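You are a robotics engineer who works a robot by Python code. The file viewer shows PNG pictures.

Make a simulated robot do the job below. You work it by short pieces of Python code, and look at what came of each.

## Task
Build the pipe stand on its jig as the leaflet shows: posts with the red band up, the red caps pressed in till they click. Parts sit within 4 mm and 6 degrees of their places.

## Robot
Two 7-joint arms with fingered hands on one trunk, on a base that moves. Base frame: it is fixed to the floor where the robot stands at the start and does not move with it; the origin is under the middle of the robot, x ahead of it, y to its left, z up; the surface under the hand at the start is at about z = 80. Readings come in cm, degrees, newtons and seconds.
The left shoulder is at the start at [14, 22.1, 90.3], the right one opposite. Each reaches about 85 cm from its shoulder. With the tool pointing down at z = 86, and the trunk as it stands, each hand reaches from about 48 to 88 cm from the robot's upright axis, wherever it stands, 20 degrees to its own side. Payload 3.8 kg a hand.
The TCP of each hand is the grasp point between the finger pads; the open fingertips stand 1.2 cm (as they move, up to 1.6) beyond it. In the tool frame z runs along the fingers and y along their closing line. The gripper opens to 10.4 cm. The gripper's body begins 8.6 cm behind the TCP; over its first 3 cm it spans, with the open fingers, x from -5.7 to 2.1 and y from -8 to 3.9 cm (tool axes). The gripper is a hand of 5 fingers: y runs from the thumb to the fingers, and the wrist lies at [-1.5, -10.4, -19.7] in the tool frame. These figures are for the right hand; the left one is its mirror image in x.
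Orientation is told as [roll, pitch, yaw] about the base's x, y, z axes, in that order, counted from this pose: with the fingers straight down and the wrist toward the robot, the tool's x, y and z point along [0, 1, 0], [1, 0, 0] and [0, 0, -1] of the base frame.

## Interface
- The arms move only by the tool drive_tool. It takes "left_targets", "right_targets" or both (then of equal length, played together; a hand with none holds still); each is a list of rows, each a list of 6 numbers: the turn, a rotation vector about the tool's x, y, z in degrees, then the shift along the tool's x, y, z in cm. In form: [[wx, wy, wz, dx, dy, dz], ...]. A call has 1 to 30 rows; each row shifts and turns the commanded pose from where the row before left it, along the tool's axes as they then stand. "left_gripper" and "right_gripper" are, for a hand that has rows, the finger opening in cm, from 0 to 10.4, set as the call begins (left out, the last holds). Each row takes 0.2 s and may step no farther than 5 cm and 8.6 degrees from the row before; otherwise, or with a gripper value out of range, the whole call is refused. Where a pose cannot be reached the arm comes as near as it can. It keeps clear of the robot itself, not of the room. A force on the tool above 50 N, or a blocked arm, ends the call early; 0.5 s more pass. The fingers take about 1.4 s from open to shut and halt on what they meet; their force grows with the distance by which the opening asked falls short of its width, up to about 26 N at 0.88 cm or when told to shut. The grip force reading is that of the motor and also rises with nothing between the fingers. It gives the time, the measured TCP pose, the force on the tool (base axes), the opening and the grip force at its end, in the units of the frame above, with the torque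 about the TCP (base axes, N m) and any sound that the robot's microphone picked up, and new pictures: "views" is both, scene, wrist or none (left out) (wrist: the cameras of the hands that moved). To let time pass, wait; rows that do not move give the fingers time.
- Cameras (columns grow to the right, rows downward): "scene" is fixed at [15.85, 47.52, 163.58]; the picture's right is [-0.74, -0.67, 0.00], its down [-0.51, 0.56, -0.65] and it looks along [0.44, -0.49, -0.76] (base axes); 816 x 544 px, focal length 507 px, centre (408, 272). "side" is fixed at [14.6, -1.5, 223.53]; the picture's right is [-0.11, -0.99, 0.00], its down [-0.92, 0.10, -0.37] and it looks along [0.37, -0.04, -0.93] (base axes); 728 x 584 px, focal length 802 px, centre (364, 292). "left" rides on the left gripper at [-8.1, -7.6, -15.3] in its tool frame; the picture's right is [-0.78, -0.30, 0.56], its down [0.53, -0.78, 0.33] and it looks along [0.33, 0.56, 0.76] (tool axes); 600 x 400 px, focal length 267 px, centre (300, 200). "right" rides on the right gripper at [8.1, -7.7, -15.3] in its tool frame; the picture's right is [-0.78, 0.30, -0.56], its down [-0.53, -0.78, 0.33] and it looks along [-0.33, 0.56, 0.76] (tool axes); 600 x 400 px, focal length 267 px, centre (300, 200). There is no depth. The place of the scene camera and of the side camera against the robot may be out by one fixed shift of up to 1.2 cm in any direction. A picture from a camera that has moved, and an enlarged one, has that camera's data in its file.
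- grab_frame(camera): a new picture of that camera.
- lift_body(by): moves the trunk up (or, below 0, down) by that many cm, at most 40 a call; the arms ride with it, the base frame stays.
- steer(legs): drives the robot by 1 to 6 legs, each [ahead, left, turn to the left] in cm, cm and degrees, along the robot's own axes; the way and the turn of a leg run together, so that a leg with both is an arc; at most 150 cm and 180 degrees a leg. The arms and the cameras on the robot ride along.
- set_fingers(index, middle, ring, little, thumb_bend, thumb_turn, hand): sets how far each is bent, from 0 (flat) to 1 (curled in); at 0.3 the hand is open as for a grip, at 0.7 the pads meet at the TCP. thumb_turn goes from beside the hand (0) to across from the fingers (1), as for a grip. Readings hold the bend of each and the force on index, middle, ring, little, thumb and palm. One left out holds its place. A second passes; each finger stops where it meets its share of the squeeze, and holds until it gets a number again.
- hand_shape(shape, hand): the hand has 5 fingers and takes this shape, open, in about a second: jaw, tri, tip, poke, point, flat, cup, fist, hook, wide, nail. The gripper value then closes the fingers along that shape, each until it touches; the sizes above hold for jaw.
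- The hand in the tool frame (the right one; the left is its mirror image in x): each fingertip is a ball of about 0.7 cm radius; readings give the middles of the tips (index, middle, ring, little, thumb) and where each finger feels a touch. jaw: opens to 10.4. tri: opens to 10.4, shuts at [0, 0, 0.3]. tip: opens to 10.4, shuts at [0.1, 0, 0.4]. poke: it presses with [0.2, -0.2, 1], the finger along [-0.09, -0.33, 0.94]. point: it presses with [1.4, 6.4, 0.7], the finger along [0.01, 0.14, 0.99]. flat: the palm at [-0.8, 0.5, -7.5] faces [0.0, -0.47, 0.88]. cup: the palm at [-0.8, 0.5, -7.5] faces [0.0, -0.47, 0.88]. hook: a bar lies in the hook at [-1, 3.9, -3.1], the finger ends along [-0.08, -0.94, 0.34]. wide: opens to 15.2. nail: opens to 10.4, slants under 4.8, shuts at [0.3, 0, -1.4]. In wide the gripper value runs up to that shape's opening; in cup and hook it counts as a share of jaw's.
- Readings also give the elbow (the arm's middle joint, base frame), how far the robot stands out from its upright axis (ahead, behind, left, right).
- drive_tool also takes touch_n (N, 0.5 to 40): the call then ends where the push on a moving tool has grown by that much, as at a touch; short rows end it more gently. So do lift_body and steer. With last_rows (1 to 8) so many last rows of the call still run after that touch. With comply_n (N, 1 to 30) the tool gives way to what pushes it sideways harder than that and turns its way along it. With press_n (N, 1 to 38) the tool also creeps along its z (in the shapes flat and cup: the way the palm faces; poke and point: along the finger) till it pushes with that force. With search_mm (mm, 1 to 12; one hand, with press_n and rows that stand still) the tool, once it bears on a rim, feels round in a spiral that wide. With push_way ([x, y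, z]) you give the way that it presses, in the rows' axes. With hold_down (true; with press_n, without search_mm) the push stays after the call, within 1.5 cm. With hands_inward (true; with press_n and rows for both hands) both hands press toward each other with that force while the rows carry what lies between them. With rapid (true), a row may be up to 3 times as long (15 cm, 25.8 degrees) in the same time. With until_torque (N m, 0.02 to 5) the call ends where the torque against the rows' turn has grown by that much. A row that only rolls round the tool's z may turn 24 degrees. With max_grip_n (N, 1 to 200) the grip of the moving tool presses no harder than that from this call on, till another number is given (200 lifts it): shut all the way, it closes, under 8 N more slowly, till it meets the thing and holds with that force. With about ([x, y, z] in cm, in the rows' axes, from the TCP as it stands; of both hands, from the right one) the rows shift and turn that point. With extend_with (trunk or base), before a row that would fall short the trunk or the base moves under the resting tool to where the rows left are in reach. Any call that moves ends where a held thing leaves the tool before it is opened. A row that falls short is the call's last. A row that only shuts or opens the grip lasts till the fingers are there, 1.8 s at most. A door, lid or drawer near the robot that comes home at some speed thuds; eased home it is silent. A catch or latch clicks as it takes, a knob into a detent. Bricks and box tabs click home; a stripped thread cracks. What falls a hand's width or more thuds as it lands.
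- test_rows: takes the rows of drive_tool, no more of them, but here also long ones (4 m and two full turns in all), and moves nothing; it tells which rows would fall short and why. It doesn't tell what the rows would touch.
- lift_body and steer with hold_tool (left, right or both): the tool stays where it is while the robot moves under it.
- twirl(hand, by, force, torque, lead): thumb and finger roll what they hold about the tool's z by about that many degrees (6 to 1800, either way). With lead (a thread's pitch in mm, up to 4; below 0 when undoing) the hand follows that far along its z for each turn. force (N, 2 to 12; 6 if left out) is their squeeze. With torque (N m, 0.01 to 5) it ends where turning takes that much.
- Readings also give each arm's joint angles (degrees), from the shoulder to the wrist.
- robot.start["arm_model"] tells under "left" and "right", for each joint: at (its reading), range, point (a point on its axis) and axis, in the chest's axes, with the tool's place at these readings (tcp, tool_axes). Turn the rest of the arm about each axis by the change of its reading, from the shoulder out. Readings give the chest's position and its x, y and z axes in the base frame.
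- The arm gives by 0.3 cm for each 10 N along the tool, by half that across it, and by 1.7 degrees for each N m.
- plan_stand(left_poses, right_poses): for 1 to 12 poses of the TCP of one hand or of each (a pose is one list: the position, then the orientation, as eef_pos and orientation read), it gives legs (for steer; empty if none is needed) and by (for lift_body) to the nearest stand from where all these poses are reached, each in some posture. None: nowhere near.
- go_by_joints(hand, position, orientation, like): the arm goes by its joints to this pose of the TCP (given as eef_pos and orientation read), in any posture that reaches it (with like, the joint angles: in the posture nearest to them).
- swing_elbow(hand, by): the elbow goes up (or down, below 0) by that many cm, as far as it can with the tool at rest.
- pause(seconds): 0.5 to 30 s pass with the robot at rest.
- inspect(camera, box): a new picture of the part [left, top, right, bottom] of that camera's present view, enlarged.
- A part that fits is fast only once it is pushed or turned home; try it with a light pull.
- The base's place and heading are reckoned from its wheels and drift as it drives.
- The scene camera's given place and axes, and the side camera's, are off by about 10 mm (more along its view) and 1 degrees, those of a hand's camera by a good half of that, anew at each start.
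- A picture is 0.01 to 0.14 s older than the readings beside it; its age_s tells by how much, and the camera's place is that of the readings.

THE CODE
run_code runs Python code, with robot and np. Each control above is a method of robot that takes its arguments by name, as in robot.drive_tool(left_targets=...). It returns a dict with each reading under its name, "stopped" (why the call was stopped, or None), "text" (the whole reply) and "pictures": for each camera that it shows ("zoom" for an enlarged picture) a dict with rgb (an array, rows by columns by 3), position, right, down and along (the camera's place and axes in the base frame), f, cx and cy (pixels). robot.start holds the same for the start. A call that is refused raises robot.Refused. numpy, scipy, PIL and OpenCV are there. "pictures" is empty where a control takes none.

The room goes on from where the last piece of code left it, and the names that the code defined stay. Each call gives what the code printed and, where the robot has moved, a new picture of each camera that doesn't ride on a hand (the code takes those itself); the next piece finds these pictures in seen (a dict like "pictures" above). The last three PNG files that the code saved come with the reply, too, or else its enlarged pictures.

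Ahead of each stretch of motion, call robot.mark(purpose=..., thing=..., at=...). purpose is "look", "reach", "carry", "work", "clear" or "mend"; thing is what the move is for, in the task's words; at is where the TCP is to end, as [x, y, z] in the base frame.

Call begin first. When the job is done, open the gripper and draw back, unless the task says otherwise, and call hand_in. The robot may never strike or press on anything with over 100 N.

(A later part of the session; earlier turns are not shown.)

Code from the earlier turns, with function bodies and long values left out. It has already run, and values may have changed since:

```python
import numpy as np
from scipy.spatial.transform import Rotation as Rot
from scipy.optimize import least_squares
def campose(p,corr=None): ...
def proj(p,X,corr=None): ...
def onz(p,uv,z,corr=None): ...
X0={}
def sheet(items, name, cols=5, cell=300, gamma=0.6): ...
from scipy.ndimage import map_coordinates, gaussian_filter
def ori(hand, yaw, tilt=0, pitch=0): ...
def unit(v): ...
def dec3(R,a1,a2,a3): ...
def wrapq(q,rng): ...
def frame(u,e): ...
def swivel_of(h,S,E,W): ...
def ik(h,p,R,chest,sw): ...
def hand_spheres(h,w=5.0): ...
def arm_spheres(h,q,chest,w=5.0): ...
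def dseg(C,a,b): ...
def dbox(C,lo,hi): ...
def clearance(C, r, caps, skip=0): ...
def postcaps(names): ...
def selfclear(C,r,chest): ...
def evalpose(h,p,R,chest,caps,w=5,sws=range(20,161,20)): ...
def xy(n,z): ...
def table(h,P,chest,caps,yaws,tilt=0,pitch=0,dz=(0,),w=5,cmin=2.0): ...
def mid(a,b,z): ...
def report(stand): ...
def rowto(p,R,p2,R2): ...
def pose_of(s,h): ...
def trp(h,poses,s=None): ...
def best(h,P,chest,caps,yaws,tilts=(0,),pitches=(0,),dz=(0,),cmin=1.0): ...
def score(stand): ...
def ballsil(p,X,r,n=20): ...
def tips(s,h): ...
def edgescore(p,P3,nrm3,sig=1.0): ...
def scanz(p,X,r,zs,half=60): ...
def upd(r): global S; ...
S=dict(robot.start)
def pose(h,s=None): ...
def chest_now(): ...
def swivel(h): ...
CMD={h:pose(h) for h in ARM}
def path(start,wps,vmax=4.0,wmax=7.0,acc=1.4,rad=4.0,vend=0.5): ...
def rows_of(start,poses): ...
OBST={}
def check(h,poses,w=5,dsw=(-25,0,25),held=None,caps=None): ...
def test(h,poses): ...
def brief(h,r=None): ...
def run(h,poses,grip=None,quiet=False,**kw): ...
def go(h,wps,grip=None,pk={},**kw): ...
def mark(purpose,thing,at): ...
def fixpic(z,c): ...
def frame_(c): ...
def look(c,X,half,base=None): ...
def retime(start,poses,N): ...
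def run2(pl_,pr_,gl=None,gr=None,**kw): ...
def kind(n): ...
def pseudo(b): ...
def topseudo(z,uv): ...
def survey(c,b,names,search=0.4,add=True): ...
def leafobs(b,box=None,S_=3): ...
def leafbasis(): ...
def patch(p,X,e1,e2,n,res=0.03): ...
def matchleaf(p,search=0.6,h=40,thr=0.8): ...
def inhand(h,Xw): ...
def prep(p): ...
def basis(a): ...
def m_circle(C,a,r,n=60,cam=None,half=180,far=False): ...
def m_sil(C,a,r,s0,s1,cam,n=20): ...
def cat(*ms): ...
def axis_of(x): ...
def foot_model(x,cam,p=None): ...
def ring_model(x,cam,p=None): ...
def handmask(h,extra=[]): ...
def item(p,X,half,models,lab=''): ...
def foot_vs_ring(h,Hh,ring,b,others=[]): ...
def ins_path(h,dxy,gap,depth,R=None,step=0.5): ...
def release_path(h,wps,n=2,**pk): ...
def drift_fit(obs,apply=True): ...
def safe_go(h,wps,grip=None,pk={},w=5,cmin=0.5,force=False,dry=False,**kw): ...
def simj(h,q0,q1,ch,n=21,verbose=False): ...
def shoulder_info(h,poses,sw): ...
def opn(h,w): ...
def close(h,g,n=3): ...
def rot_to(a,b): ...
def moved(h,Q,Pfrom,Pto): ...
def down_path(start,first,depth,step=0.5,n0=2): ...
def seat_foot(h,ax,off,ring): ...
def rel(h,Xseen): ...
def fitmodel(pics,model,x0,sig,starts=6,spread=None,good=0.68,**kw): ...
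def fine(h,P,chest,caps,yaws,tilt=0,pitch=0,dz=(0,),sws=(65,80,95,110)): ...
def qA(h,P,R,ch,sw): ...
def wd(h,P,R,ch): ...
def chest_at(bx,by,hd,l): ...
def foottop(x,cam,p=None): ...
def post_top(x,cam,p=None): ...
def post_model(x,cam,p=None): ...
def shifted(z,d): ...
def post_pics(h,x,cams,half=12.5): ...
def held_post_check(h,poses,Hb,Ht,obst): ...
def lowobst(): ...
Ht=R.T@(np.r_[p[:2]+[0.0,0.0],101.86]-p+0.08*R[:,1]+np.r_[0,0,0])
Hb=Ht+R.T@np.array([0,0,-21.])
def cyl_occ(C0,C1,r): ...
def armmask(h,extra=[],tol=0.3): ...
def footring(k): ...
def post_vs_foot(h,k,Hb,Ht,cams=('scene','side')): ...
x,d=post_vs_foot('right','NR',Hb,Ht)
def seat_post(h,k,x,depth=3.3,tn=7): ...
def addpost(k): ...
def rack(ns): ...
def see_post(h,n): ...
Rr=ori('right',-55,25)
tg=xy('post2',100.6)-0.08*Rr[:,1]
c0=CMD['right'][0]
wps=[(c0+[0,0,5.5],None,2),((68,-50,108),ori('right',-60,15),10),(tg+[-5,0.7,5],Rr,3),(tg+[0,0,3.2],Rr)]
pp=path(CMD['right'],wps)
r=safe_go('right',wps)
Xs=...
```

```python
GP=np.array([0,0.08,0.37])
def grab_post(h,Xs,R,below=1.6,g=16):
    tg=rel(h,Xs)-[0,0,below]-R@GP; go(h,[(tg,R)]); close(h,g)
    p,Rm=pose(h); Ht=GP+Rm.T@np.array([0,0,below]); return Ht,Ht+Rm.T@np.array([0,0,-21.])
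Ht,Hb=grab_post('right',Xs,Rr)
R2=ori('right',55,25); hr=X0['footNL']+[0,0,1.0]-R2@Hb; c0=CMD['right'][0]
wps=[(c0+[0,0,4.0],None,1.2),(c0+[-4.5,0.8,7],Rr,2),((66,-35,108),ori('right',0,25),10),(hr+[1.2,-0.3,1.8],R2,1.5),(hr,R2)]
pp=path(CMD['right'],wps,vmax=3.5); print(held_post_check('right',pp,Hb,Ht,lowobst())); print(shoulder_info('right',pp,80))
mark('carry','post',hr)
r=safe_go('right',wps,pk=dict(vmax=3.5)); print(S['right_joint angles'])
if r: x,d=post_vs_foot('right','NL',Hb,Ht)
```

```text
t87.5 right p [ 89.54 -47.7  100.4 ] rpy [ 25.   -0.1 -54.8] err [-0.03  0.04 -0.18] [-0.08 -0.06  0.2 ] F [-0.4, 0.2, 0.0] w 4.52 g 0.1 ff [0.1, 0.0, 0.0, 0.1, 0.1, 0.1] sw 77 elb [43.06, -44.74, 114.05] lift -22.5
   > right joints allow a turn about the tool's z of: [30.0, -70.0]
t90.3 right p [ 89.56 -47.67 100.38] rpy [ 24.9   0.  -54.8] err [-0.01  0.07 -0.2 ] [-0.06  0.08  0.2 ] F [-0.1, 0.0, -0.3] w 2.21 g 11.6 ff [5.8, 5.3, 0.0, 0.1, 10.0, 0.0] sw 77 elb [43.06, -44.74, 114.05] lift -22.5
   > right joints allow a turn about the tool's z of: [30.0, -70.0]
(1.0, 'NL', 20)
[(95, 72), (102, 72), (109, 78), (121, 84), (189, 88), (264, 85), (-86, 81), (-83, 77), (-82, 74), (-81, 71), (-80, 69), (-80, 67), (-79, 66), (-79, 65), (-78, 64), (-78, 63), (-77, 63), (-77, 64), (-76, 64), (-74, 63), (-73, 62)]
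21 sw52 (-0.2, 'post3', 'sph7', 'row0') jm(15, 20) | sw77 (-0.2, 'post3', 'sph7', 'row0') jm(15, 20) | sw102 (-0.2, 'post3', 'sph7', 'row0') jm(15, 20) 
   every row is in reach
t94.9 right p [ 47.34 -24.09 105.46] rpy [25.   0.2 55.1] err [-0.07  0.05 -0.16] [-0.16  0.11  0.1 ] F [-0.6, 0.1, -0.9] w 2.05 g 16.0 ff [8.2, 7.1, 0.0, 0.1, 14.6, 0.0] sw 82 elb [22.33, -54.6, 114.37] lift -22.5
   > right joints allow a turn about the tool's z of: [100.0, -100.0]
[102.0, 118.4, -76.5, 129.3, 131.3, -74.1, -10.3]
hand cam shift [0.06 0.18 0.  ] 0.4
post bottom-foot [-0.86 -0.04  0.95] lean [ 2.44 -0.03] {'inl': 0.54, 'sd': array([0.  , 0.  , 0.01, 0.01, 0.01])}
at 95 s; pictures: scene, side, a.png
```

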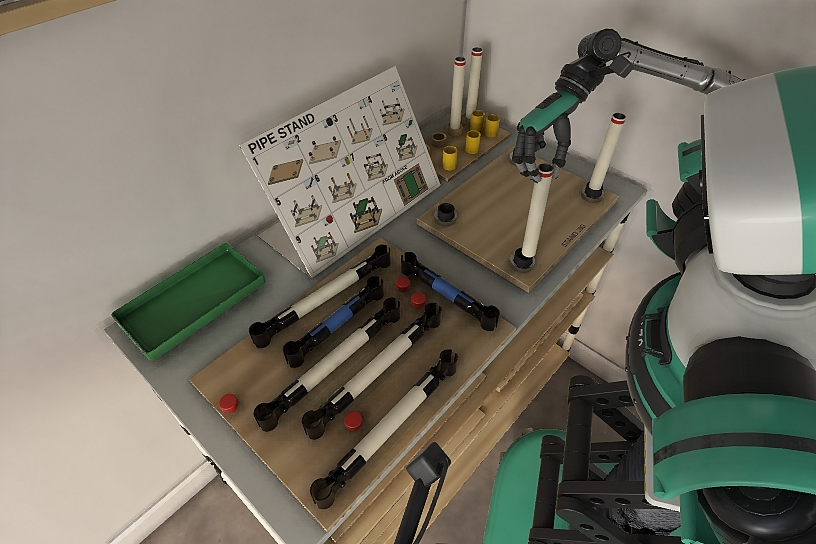

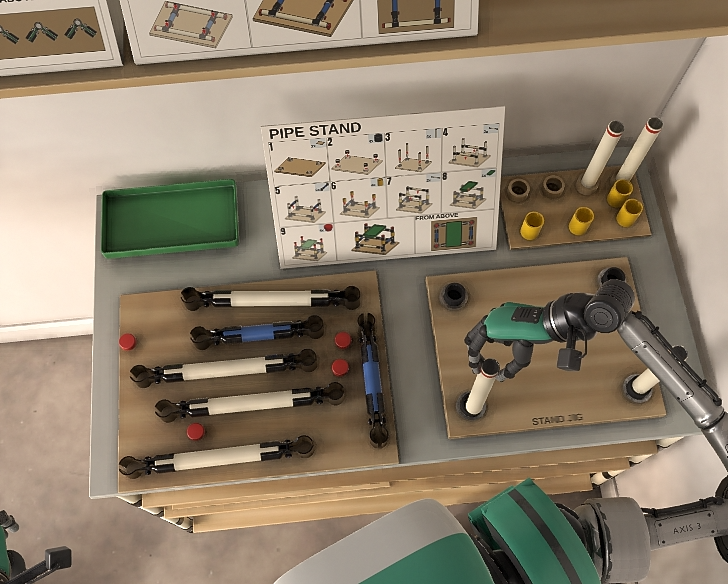

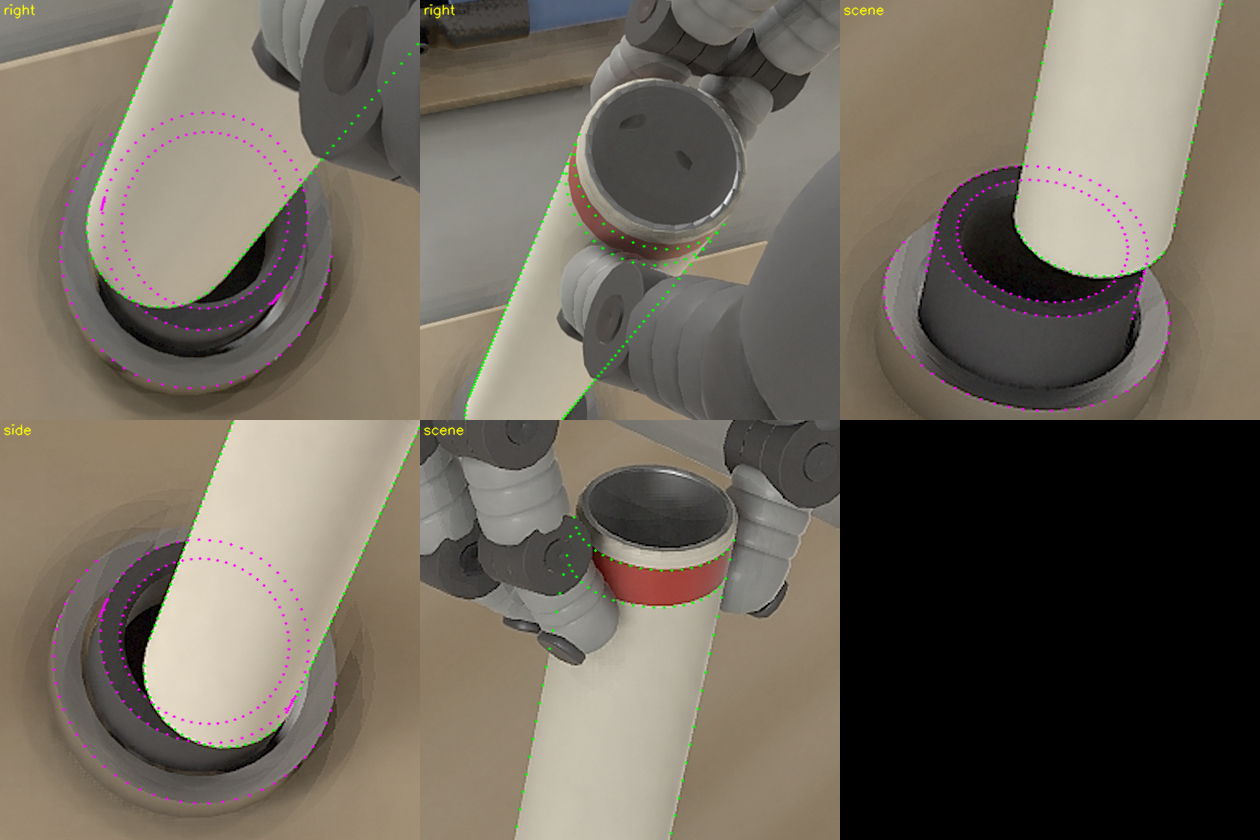

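```python
r=seat_post('right','NL',x,depth=2.9)
def post_stand(k,cams=('scene','side'),h='right',show=True):
    F=X0['foot'+k]; T=F+[0,0,18.4]; ps=[look(c,T-[0,0,2.5],4) for c in cams]
    def m(x,cam,p=None):
        a=unit(x[:3]-(F-[0,0,2.6])); return post_top(np.r_[x[:3],np.degrees(np.arctan(a[:2]/a[2]))],cam)
    x,inf=fitmodel(ps,m,T,[.25,.25,.15],mask=armmask(h),good=0.5); print(k,'top',x,'off',x-F,inf['inl'])
    return x,[item(p,T-[0,0,2],3.5,[(m,x)],k+' '+p['cam']) for p in ps]
x1,i1=post_stand('NL'); x2,i2=post_stand('NR'); sheet(i1+i2,'a.png',cols=4,cell=380)
```

```text
t96.7 right p [ 47.34 -24.04 104.56] rpy [23.  -1.1 55.1] err [0. 0. 0.] [0. 0. 0.] F [0.2, -0.2, 0.8] w 2.01 g 16.2 ff [8.0, 7.7, 0.0, 0.1, 14.4, 0.0] sw 82 elb [21.56, -54.88, 114.12] lift -22.3
   STOPPED: stopped in row 6 (right hand): the force on the tool changed by as much as was asked; the commanded pose now lies on the row's line, as far along as the tool got
   > right joints allow a turn about the tool's z of: [100.0, -110.0]
   > stopped in row 6 (right hand): the force on the tool changed by as much as was asked; the commanded pose now lies on the row's line, as far along as the tool got
end below the foot top by 0.14
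NL top [ 47.23 -23.89 103.2 ] off [-0.07  0.07 18.31] 0.21
NR top [ 47.25 -54.04 103.44] off [ 0.07 -0.03 18.55] 0.44
at 97 s; pictures: scene, side, a.png
```

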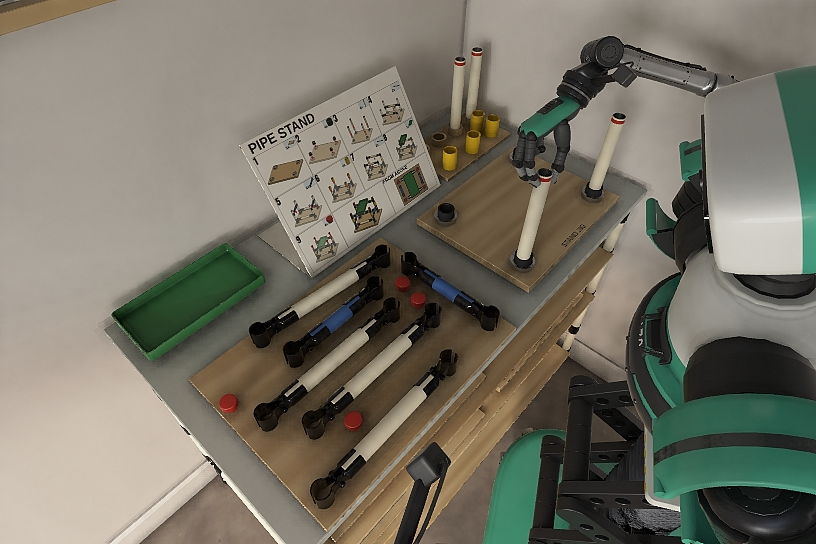

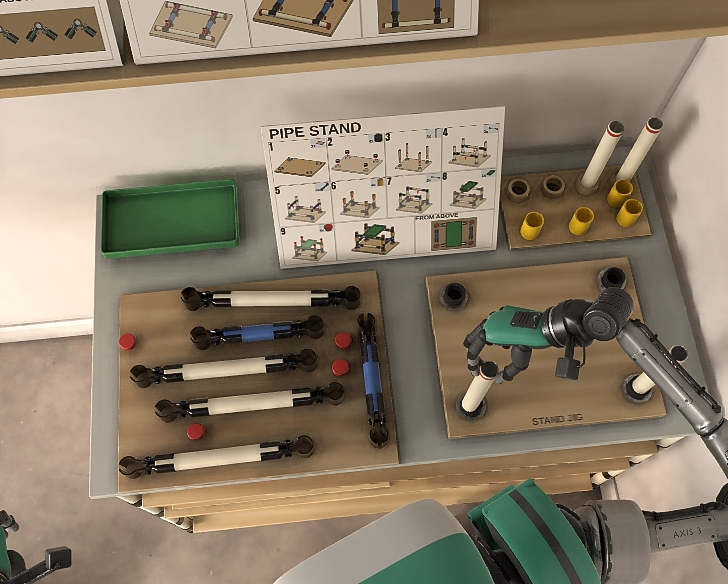

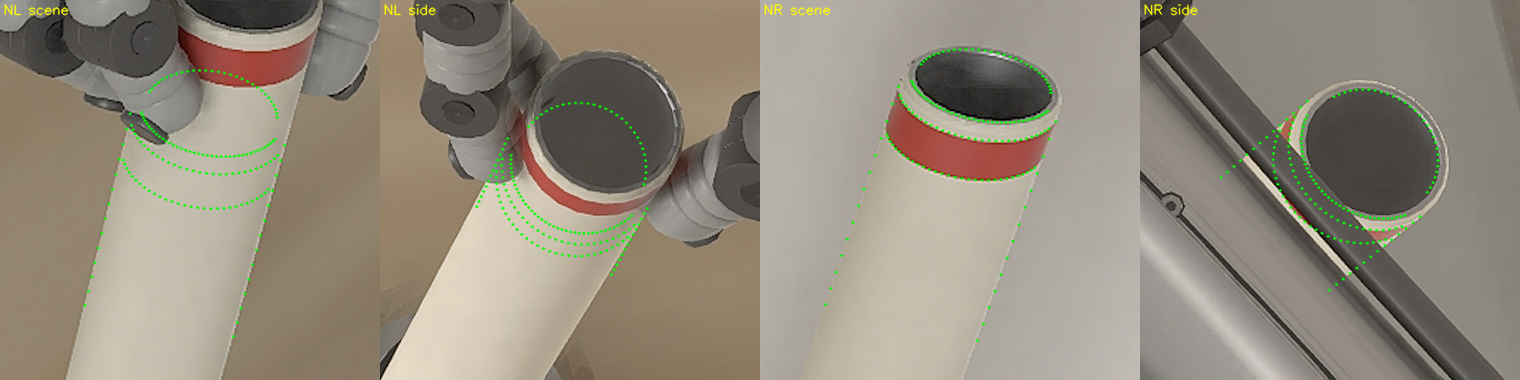

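```python
def regrip_model(h,x,d):
    p,R=pose(h); B=x[:3]-d; return R.T@(B-p),R.T@(B+21*axis_of(x[3:])-p)
p,R=pose('right'); Hb=R.T@(X0['footNL']-[0.06,0.18,0.05]-p); Ht=Hb+R.T@np.array([0,0,21.])
x,d=post_vs_foot('right','NL',Hb,Ht)
```

```text
hand cam shift [-0.03  0.04 -0.01] 0.49
post bottom-foot [-0.1   0.44  0.02] lean [ 0.05 -1.21] {'inl': 0.6, 'sd': array([0.  , 0.  , 0.01, 0.01, 0.02])}
at 97 s; pictures: a.png
```

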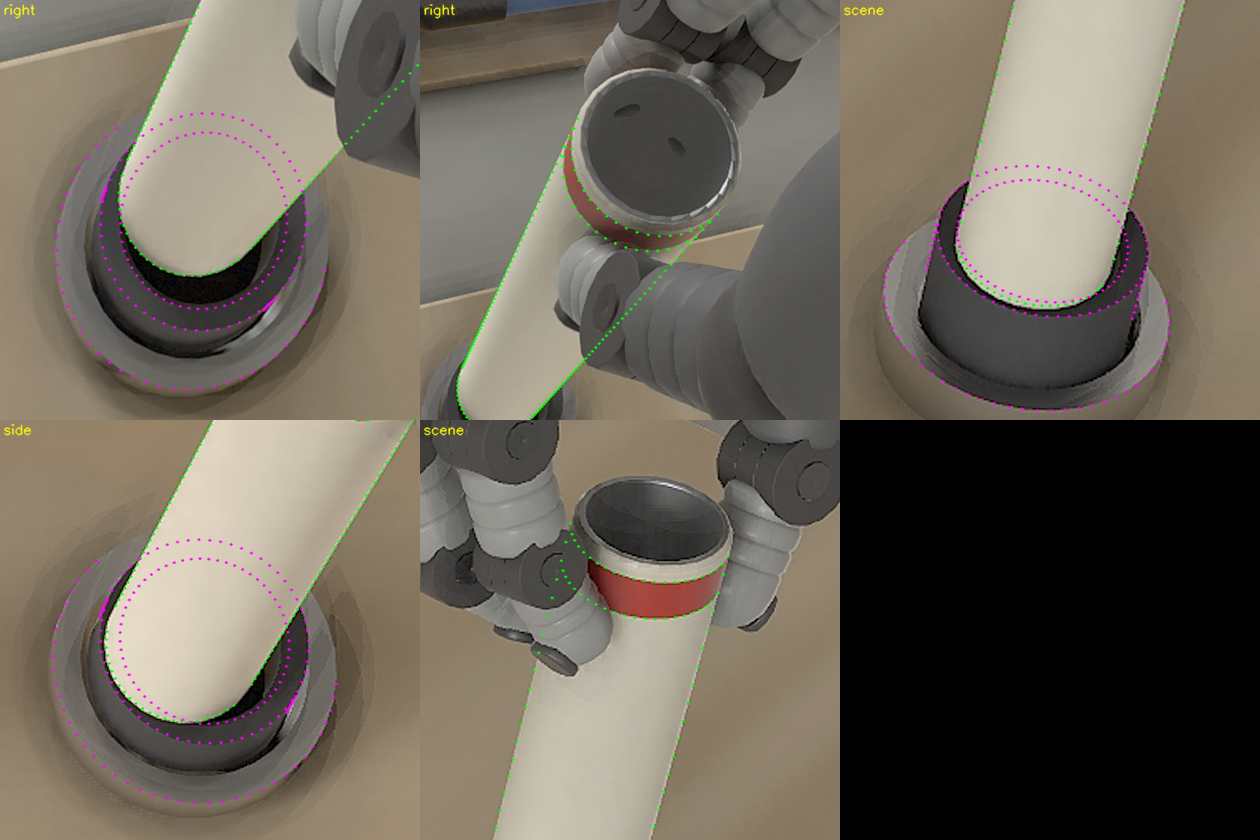

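```python
Hb,Ht=regrip_model('right',x,d)
c0,R=CMD['right']; t1=c0+[0.1,-0.44,0.3]
mark('mend','post',t1)
r=run('right',[(c0+[0,0,0.3],R),(c0+[0.05,-0.22,0.35],R),(t1,R),(t1,R)])
x,d=post_vs_foot('right','NL',Hb,Ht)
```

```text
t97.5 right p [ 47.41 -24.31 104.76] rpy [23.  -1.1 55.1] err [-0.03  0.17 -0.1 ] [0. 0. 0.] F [-0.1, 0.0, -1.3] w 2.01 g 16.0 ff [8.4, 7.4, 0.1, 0.1, 14.6, 0.0] sw 82 elb [21.4, -54.64, 113.59] lift -22.3
   > right joints allow a turn about the tool's z of: [100.0, -110.0]
hand cam shift [-0.    0.16  0.08] 0.58
post bottom-foot [-0.09 -0.15  0.19] lean [ 0.31 -0.72] {'inl': 0.52, 'sd': array([0.  , 0.  , 0.01, 0.01, 0.01])}
at 98 s; pictures: scene, side, a.png
```

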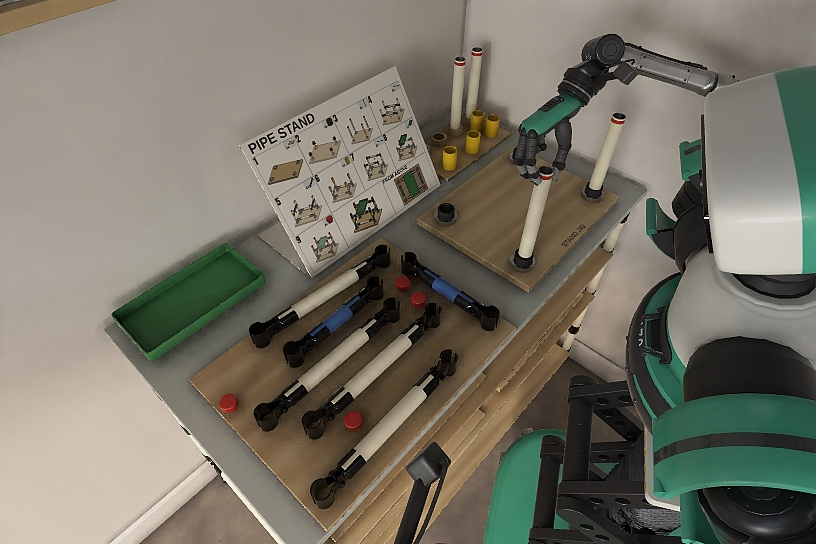

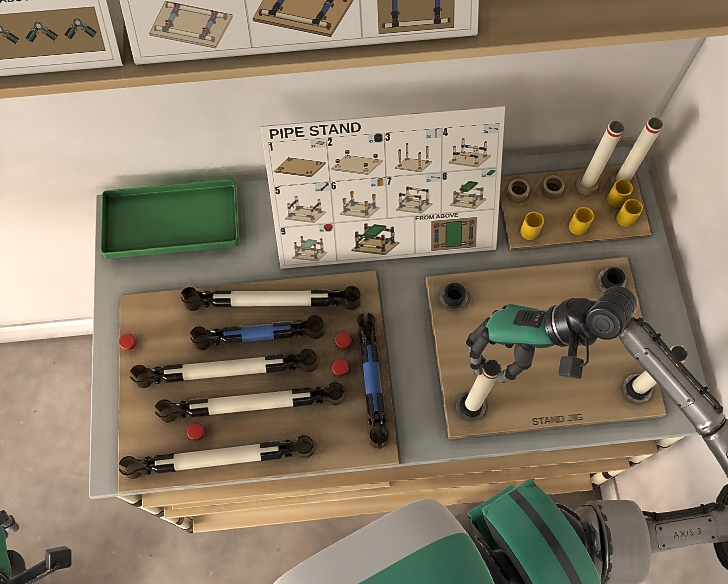

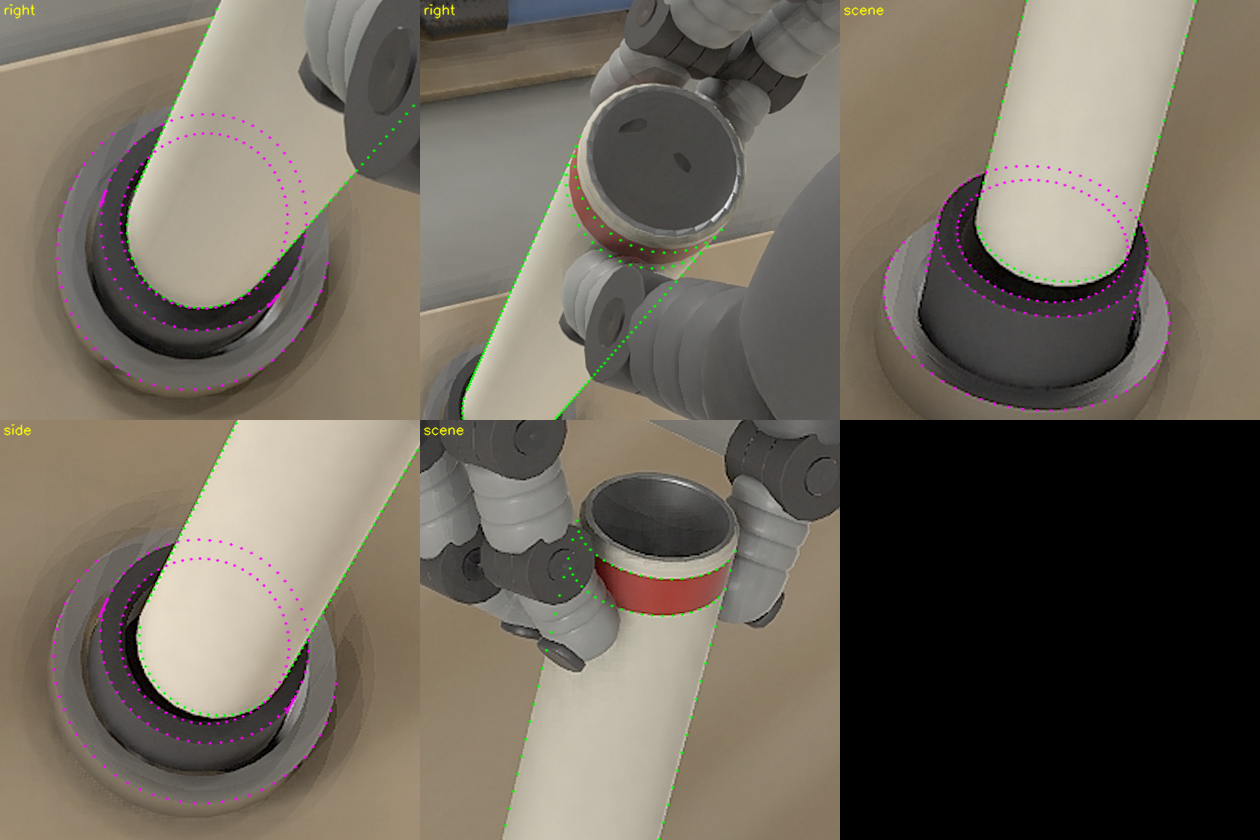

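```python
def seat_post2(h,k,x,depth=2.85,tn=7,frot=0.0):
    F=X0['foot'+k]; a=axis_of(x[3:]); Q=Rot.from_rotvec(frot*Rot.from_matrix(rot_to(a,[0,0,1])).as_rotvec()).as_matrix()
    gap=min(0.3,x[2]-F[2]); p1,R=moved(h,Q,x[:3],F+[0,0,gap]); lean=(Q@a)*19.4*[1,1,0]
    pp=retime(CMD[h],[(p1,R)],2 if x[2]-F[2]>0.4 else 1)+[(p1,R)]
    for dz in np.arange(0.35,depth+gap+0.01,0.4): pp.append((p1-[0,0,dz]-lean*np.clip((dz-gap-0.4)/1.2,0,1),R))
    mark('carry','post',pp[-1][0]); r=run(h,pp,touch_n=tn); dep=p1[2]-gap-pose(h)[0][2]; print('end below the foot top by',round(dep,2)); return dep
dep=seat_post2('right','NL',x)
if dep>2: x1,i1=post_stand('NL'); sheet(i1,'a.png',cols=2,cell=380)
```

```text
t99.7 right p [ 47.33 -24.01 102.01] rpy [22.9 -1.2 55.1] err [-0.09  0.07 -0.1 ] [ 0.02 -0.14 -0.  ] F [0.0, 0.2, 0.4] w 2.01 g 15.6 ff [8.7, 7.5, 0.1, 0.0, 14.7, 0.0] sw 85 elb [20.81, -54.54, 114.19] lift -22.3
   > right joints allow a turn about the tool's z of: [40.0, -110.0]
end below the foot top by 2.66
NL top [ 47.3  -24.   103.42] off [-0.   -0.04 18.54] 0.59
at 100 s; pictures: scene, side, a.png
```

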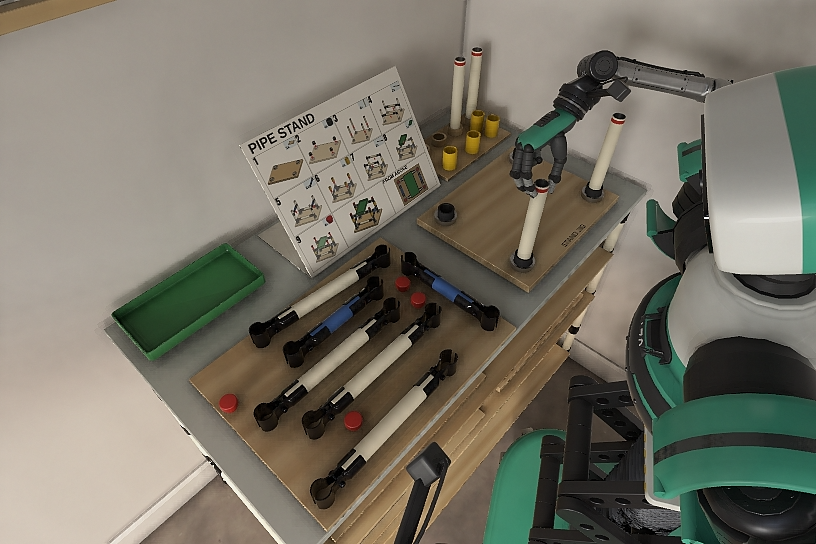

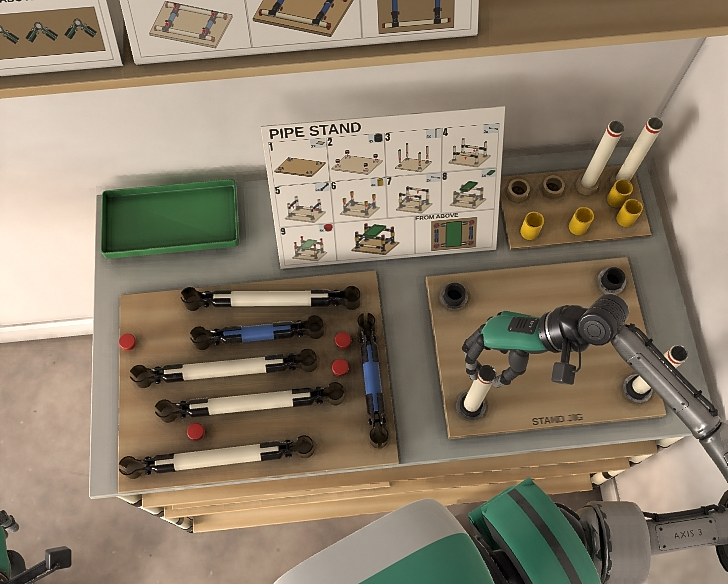

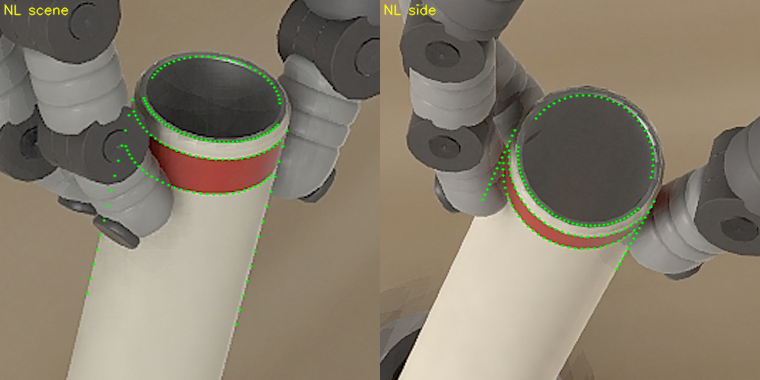

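```python
def hand_spheres(h,w=5.0):
    y=w/2+0.7; tri_=S[h+'_shape']=='tri'
    ring=[((-2.5,-0.7,-5.5),.9),((-3.7,-0.8,-6.1),.9),((-2.7,1.2,-3.2),1.1),((-4.2,1.0,-4),1.1)] if tri_ else [((-2.8,y,0),.85),((-4.3,y,-1.6),.85),((-3,y+1,-2.4),1.1),((-4.6,y+0.6,-3.6),1.1)]
    L=[((0.8,y,0.35),.8),((-1.0,y,0.4),.8),ring[0],ring[1],((0,-y,0.25),.95),
       ((0.9,y+1,-2.2),1.1),((-1.1,y+1,-2.2),1.1),ring[2],ring[3],((0,-y-0.9,-2.3),1.2),((0,-y-1.5,-4.8),1.4),((0,-5.3,-7.8),2.1),((0,-5.5,-10),2.3),
       ((1,3.4,-5),1.3),((-1.5,3.4,-5),1.3),((-4.3,3.2,-5.5),1.3),((0.2,1.6,-8.3),2.1),((-3.6,1.4,-8.5),2.1),((-0.2,-1.5,-11),2.4),((-3.2,-1.5,-11),2.4),
       ((-1.5,-5,-13),3.6),((-1.5,-7.5,-15.8),4.0),((8.4,-8.2,-16.1),2.6),((4.5,-8,-16),1.8)]
    C=np.array([l[0] for l in L],float); C[:,0]*=(1 if h=='right' else -1)
    return C,np.array([l[1] for l in L])
mark('clear','post',CMD['right'][0]+[0,0,5]); opn('right',4.4)
rack(['post4']); addpost('NL')
Rr=ori('right',-66,35); tg=xy('post3',100.2)-Rr@GP; c0=CMD['right'][0]
wps=[(c0+[0,0,5.5],None,2),((68,-38,108),ori('right',-10,30),10),(tg+[-5,0.7,5.3],Rr,3),(tg+[0,0,3.5],Rr)]
mark('reach','post',tg)
r=safe_go('right',wps,w=4.4)
if r: Xs,q=see_post('right','post3')
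```

```text
t101.4 right p [ 47.3  -24.04 101.97] rpy [22.9 -1.2 55.1] err [-0.12  0.04 -0.14] [ 0.02 -0.14 -0.  ] F [-0.8, -0.1, 0.5] w 4.37 g 0.0 ff [0.0, 0.1, 0.1, 0.0, 0.0, 0.0] sw 85 elb [20.66, -54.7, 114.24] lift -22.3
   > right joints allow a turn about the tool's z of: [40.0, -110.0]
23 sw60 (0.5, 'PNL', 'sph4', 'row0') jm(13, 0) | sw85 (0.5, 'PNL', 'sph4', 'row0') jm(13, 0) | sw110 (0.5, 'PNL', 'sph4', 'row0') jm(9, 2) 
   every row is in reach
t106.5 right p [ 89.43 -54.22 104.01] rpy [ 34.9  -0.1 -65.6] err [-0.07  0.14  0.01] [-0.13  0.05  0.4 ] F [0.0, -0.3, -1.0] w 4.37 g 0.1 ff [0.0, 0.0, 0.0, 0.0, 0.0, 0.0] sw 74 elb [41.37, -46.38, 113.76] lift -22.3
   > right joints allow a turn about the tool's z of: [30.0, -40.0]
code36:15: RuntimeWarning: invalid value encountered in sqrt
  a=unit(a); d=cam-C; d=d-a*(d@a); D=np.linalg.norm(d); d/=D; e=np.cross(a,d); c=r/D; s=np.sqrt(1-c*c); t=np.linspace(s0,s1,n)[:,None]
[ 89.33 -54.07 103.14  -7.68  12.67] 0.67 off [-0.07 -0.16  0.  ]
at 106 s; pictures: scene, side, a.png
```

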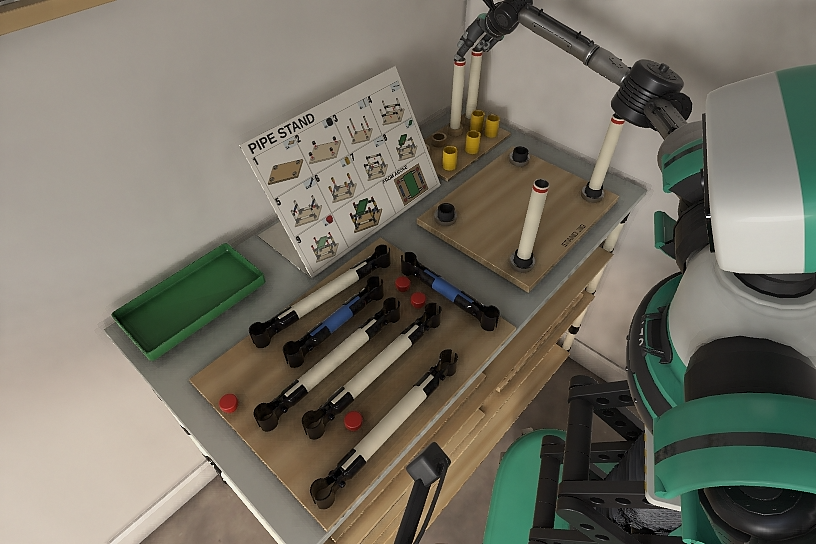

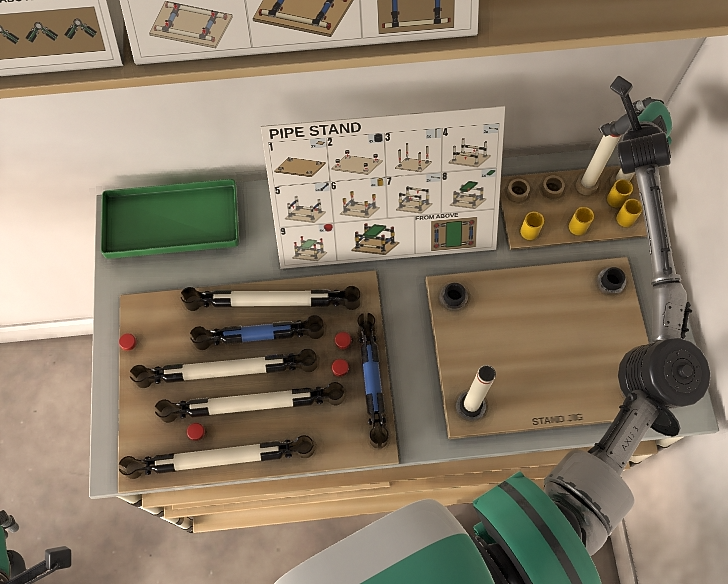

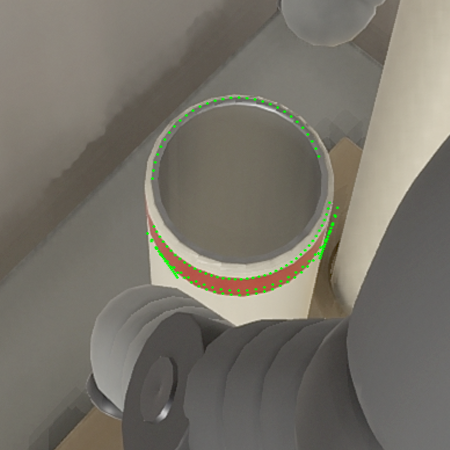

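```python
def edge_targets(p,P,T,sr,minedge):
    R,t=campose(p); uv=proj(p,P); tt=proj(p,P+0.01*T)-uv; tt/=np.linalg.norm(tt,axis=1,keepdims=True)+1e-12; nn=np.stack([-tt[:,1],tt[:,0]],1)
    ppc=p['f']/((P-t)@R[:,2]); im=prep(p); k=np.linspace(-1,1,41)
    off=k[None,:]*np.maximum(sr*ppc,2.0)[:,None]; Q=uv[:,None,:]+off[...,None]*nn[:,None,:]-0.5; G=0
    for c_ in range(3):
        g=0
        for w_ in(-1.5,0,1.5):
            Qa=Q+nn[:,None,:]*0.8+w_*tt[:,None,:]; Qb=Q-nn[:,None,:]*0.8+w_*tt[:,None,:]
            g=g+(map_coordinates(im[...,c_],[Qa[...,1],Qa[...,0]],order=1,mode='nearest')-map_coordinates(im[...,c_],[Qb[...,1],Qb[...,0]],order=1,mode='nearest'))/3
        G=G+g**2
    G=np.sqrt(G); pk=np.zeros_like(G); pk[:,1:-1]=np.where((G[:,1:-1]>=G[:,:-2])&(G[:,1:-1]>G[:,2:]),G[:,1:-1],0)
    j=(np.sqrt(pk)*np.exp(-k**2/1.5)).argmax(1); ii=np.arange(len(j))
    inside=(uv[:,0]>3)&(uv[:,1]>3)&(uv[:,0]<im.shape[1]-3)&(uv[:,1]<im.shape[0]-3)
    return uv+off[ii,j][:,None]*nn,nn,ppc,inside,pk[ii,j]>minedge
def fit1(pics,model,xs,x0,sig,searches=(0.3,0.2,0.1,0.06,0.05),minedge=2.0,mask=None):
    x=np.array(xs,float); sig=np.array(sig,float)
    for sr in searches:
        tg=[];nv=0
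        for p in pics:
            t=campose(p)[1]; P,T=model(x,t,p); q,nn,ppc,vis,ok=edge_targets(p,P,T,sr,minedge)
            if mask is not None: vis&=mask(p,P,t)
            nv+=vis.sum(); tg.append((p,t,q,nn,ppc,ok&vis))
        def raw(x): return np.concatenate([(((proj(p,model(x,t,p)[0])-q)*nn).sum(1)/ppc)[ok]/max(0.015,sr/6) for p,t,q,nn,ppc,ok in tg])
        def res(x):
            r=raw(x); return np.r_[0.35*np.sign(r)*np.sqrt(np.log1p(r*r)),(x-x0)/sig]
        s=least_squares(res,x,x_scale=sig,max_nfev=25); x=s.x
    sd=np.sqrt(np.diag(np.linalg.inv(s.jac.T@s.jac)))
    return x,dict(inl=round(float((np.abs(raw(x))<1.5).sum()/max(nv,1)),2),n=int(nv),sd=sd)
def fitmodel(pics,model,x0,sig,starts=6,spread=None,good=0.68,**kw):
    rng=np.random.default_rng(0); b=None; x0=np.array(x0,float)
    for k in range(starts):
        xs=x0+(0 if k==0 else rng.normal(size=len(x0))*(np.array(sig)*0.7 if spread is None else np.array(spread)))
        x,inf=fit1(pics,model,xs,x0,sig,**kw)
        if b is None or inf['inl']>b[1]['inl']+0.01: b=(x,inf)
        if b[1]['inl']>=max(good,0.68): break
    return b
def m_sil(C,a,r,s0,s1,cam,n=20):
    a=unit(a); d=cam-C; d=d-a*(d@a); D=np.linalg.norm(d); d/=D; e=np.cross(a,d); c=min(r/D,0.99); s=np.sqrt(1-c*c); t=np.linspace(s0,s1,n)[:,None]
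    return np.vstack([C+a*t+r*(c*d+s*e),C+a*t+r*(c*d-s*e)]),np.tile(a,(2*n,1))
Xs,q=see_post('right','post3')
if np.linalg.norm(Xs-X0['post3'])<0.35:
    Ht,Hb=grab_post('right',Xs,Rr,below=1.8)
    R2=ori('right',-35,35); hr=X0['footFL']+[0,0,1.0]-R2@Hb; c0=CMD['right'][0]
    wps=[(c0+[0,0,4.0],None,1.2),(c0+[-4.5,1.5,7],Rr,2),((76,-38,107.5),ori('right',-50,35),6),(hr+[0.7,-1.2,1.8],R2,1.5),(hr,R2)]
    pp=path(CMD['right'],wps,vmax=3.2); print(held_post_check('right',pp,Hb,Ht,lowobst()))
    mark('carry','post',hr)
    r=safe_go('right',wps,pk=dict(vmax=3.2),w=2.5)
    if r: x,d=post_vs_foot('right','FL',Hb,Ht)
```

```text
[ 89.67 -54.57 101.9   -0.1    0.09] 0.77 off [-0.04 -0.24  0.  ]
t107.5 right p [ 89.64 -54.7  100.21] rpy [ 34.9  -0.2 -65.6] err [ 0.11  0.03 -0.15] [-0.22  0.01  0.4 ] F [-0.5, -0.1, 0.6] w 4.37 g 0.0 ff [0.0, 0.0, 0.1, 0.0, 0.1, 0.0] sw 79 elb [41.26, -46.91, 112.83] lift -22.3
   > right joints allow a turn about the tool's z of: [30.0, -40.0]
t110.5 right p [ 89.62 -54.71 100.2 ] rpy [ 34.9  -0.2 -65.6] err [ 0.09  0.02 -0.16] [-0.22  0.01  0.4 ] F [0.4, -0.4, 0.1] w 2.02 g 16.2 ff [7.2, 7.6, 0.0, 0.0, 14.5, 0.0] sw 79 elb [41.26, -46.91, 112.83] lift -22.3
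   > right joints allow a turn about the tool's z of: [30.0, -40.0]
(1.0, 'FL', 15)
16 sw53 (1.1, 'post4', 'sph6', 'row0') jm(15, 15) | sw78 (1.1, 'post4', 'sph6', 'row0') jm(15, 15) | sw103 (1.1, 'post4', 'sph6', 'row0') jm(15, 15) 
   every row is in reach
t114.3 right p [ 67.95 -24.3  105.19] rpy [ 35.2   0.2 -35. ] err [-0.25  0.04 -0.21] [ 0.28  0.05 -0.  ] F [-0.1, -0.1, -1.1] w 2.02 g 15.6 ff [7.1, 7.2, 0.0, 0.1, 14.0, 0.0] sw 89 elb [30.72, -53.14, 116.75] lift -22.3
   > right joints allow a turn about the tool's z of: [90.0, -50.0]
hand cam shift [ 0.05  0.07 -0.  ] 0.66
post bottom-foot [0.05 0.83 0.85] lean [-0.68 -2.13] {'inl': 0.94, 'n': 413, 'sd': array([0.01, 0.01, 0.01, 0.03, 0.03])}
at 114 s; pictures: scene, side, a.png
```

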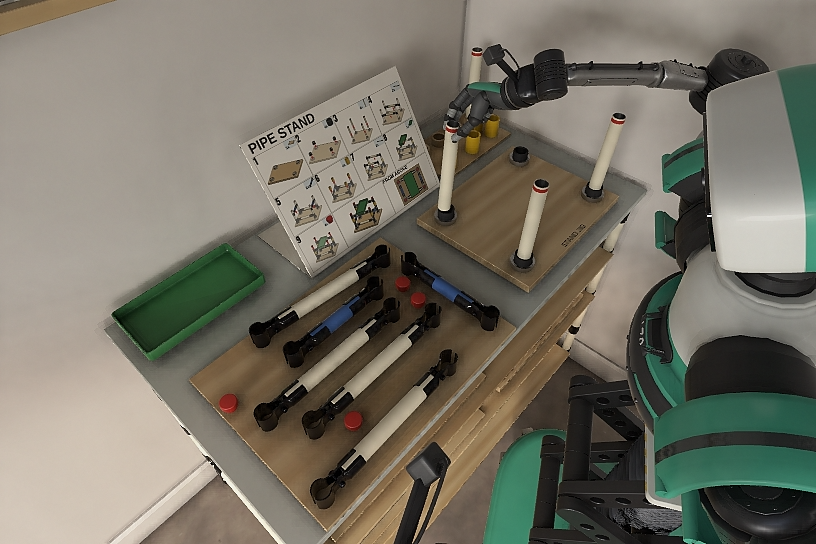

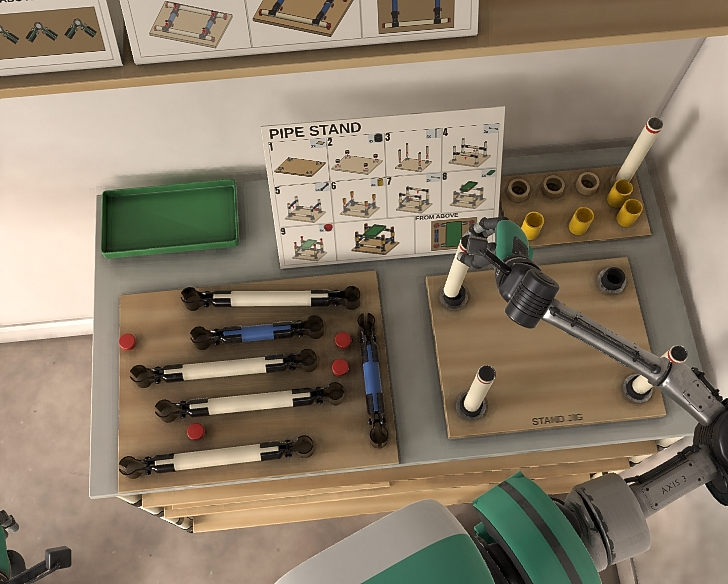

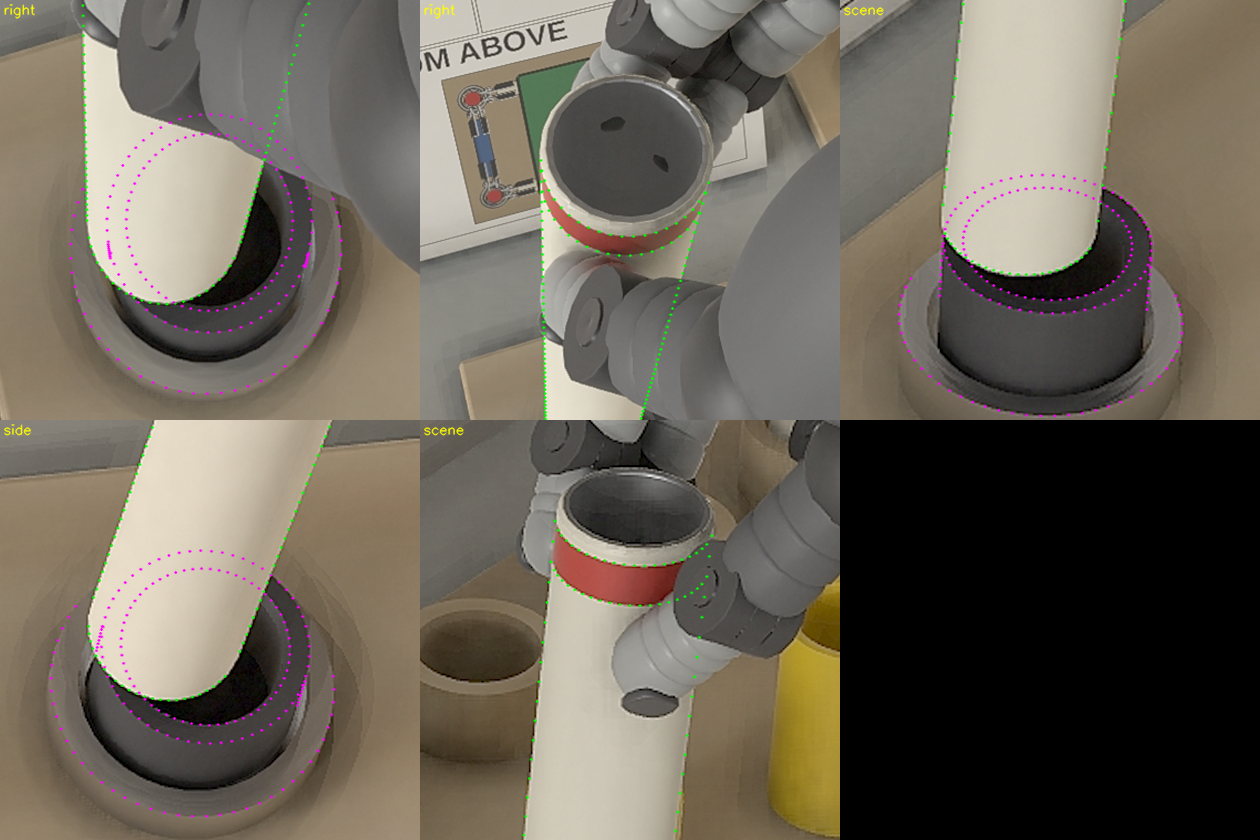

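```python
def seat_post2(h,k,x,depth=2.7,tn=7):
    F=X0['foot'+k]; a=axis_of(x[3:]); gap=min(0.3,x[2]-F[2]); p1,R=moved(h,np.eye(3),x[:3],F+[0,0,gap]); lean=a*19.4*[1,1,0]; p0=CMD[h][0]
    pp=[(p0+(p1-p0)*np.array([f,f,g]),R) for f,g in((0.35,0.2),(0.8,0.5),(1,0.8),(1,1))]
    for dz in np.linspace(0.3,depth+gap,8): pp.append((p1-[0,0,dz]-lean*np.clip((dz-gap-0.3)/1.2,0,1),R))
    mark('carry','post',pp[-1][0]); r=run(h,pp,touch_n=tn); dep=p1[2]-gap-pose(h)[0][2]; print('end below the foot top by',round(dep,2)); return dep
dep=seat_post2('right','FL',x)
if dep>2: x1,i1=post_stand('FL'); sheet(i1,'a.png',cols=2,cell=380)
```

```text
t117.2 right p [ 68.26 -24.54 101.75] rpy [ 35.2   0.2 -35. ] err [-0.13 -0.09 -0.1 ] [ 0.28  0.05 -0.  ] F [-0.7, -0.1, -0.1] w 2.02 g 16.0 ff [7.3, 7.6, 0.1, 0.1, 14.3, 0.0] sw 92 elb [30.48, -53.2, 116.57] lift -22.3
   > right joints allow a turn about the tool's z of: [90.0, -50.0]
end below the foot top by 2.8
FL top [ 68.39 -24.22 103.42] off [ 0.04 -0.08 18.52] 0.77
at 117 s; pictures: scene, side, a.png
```

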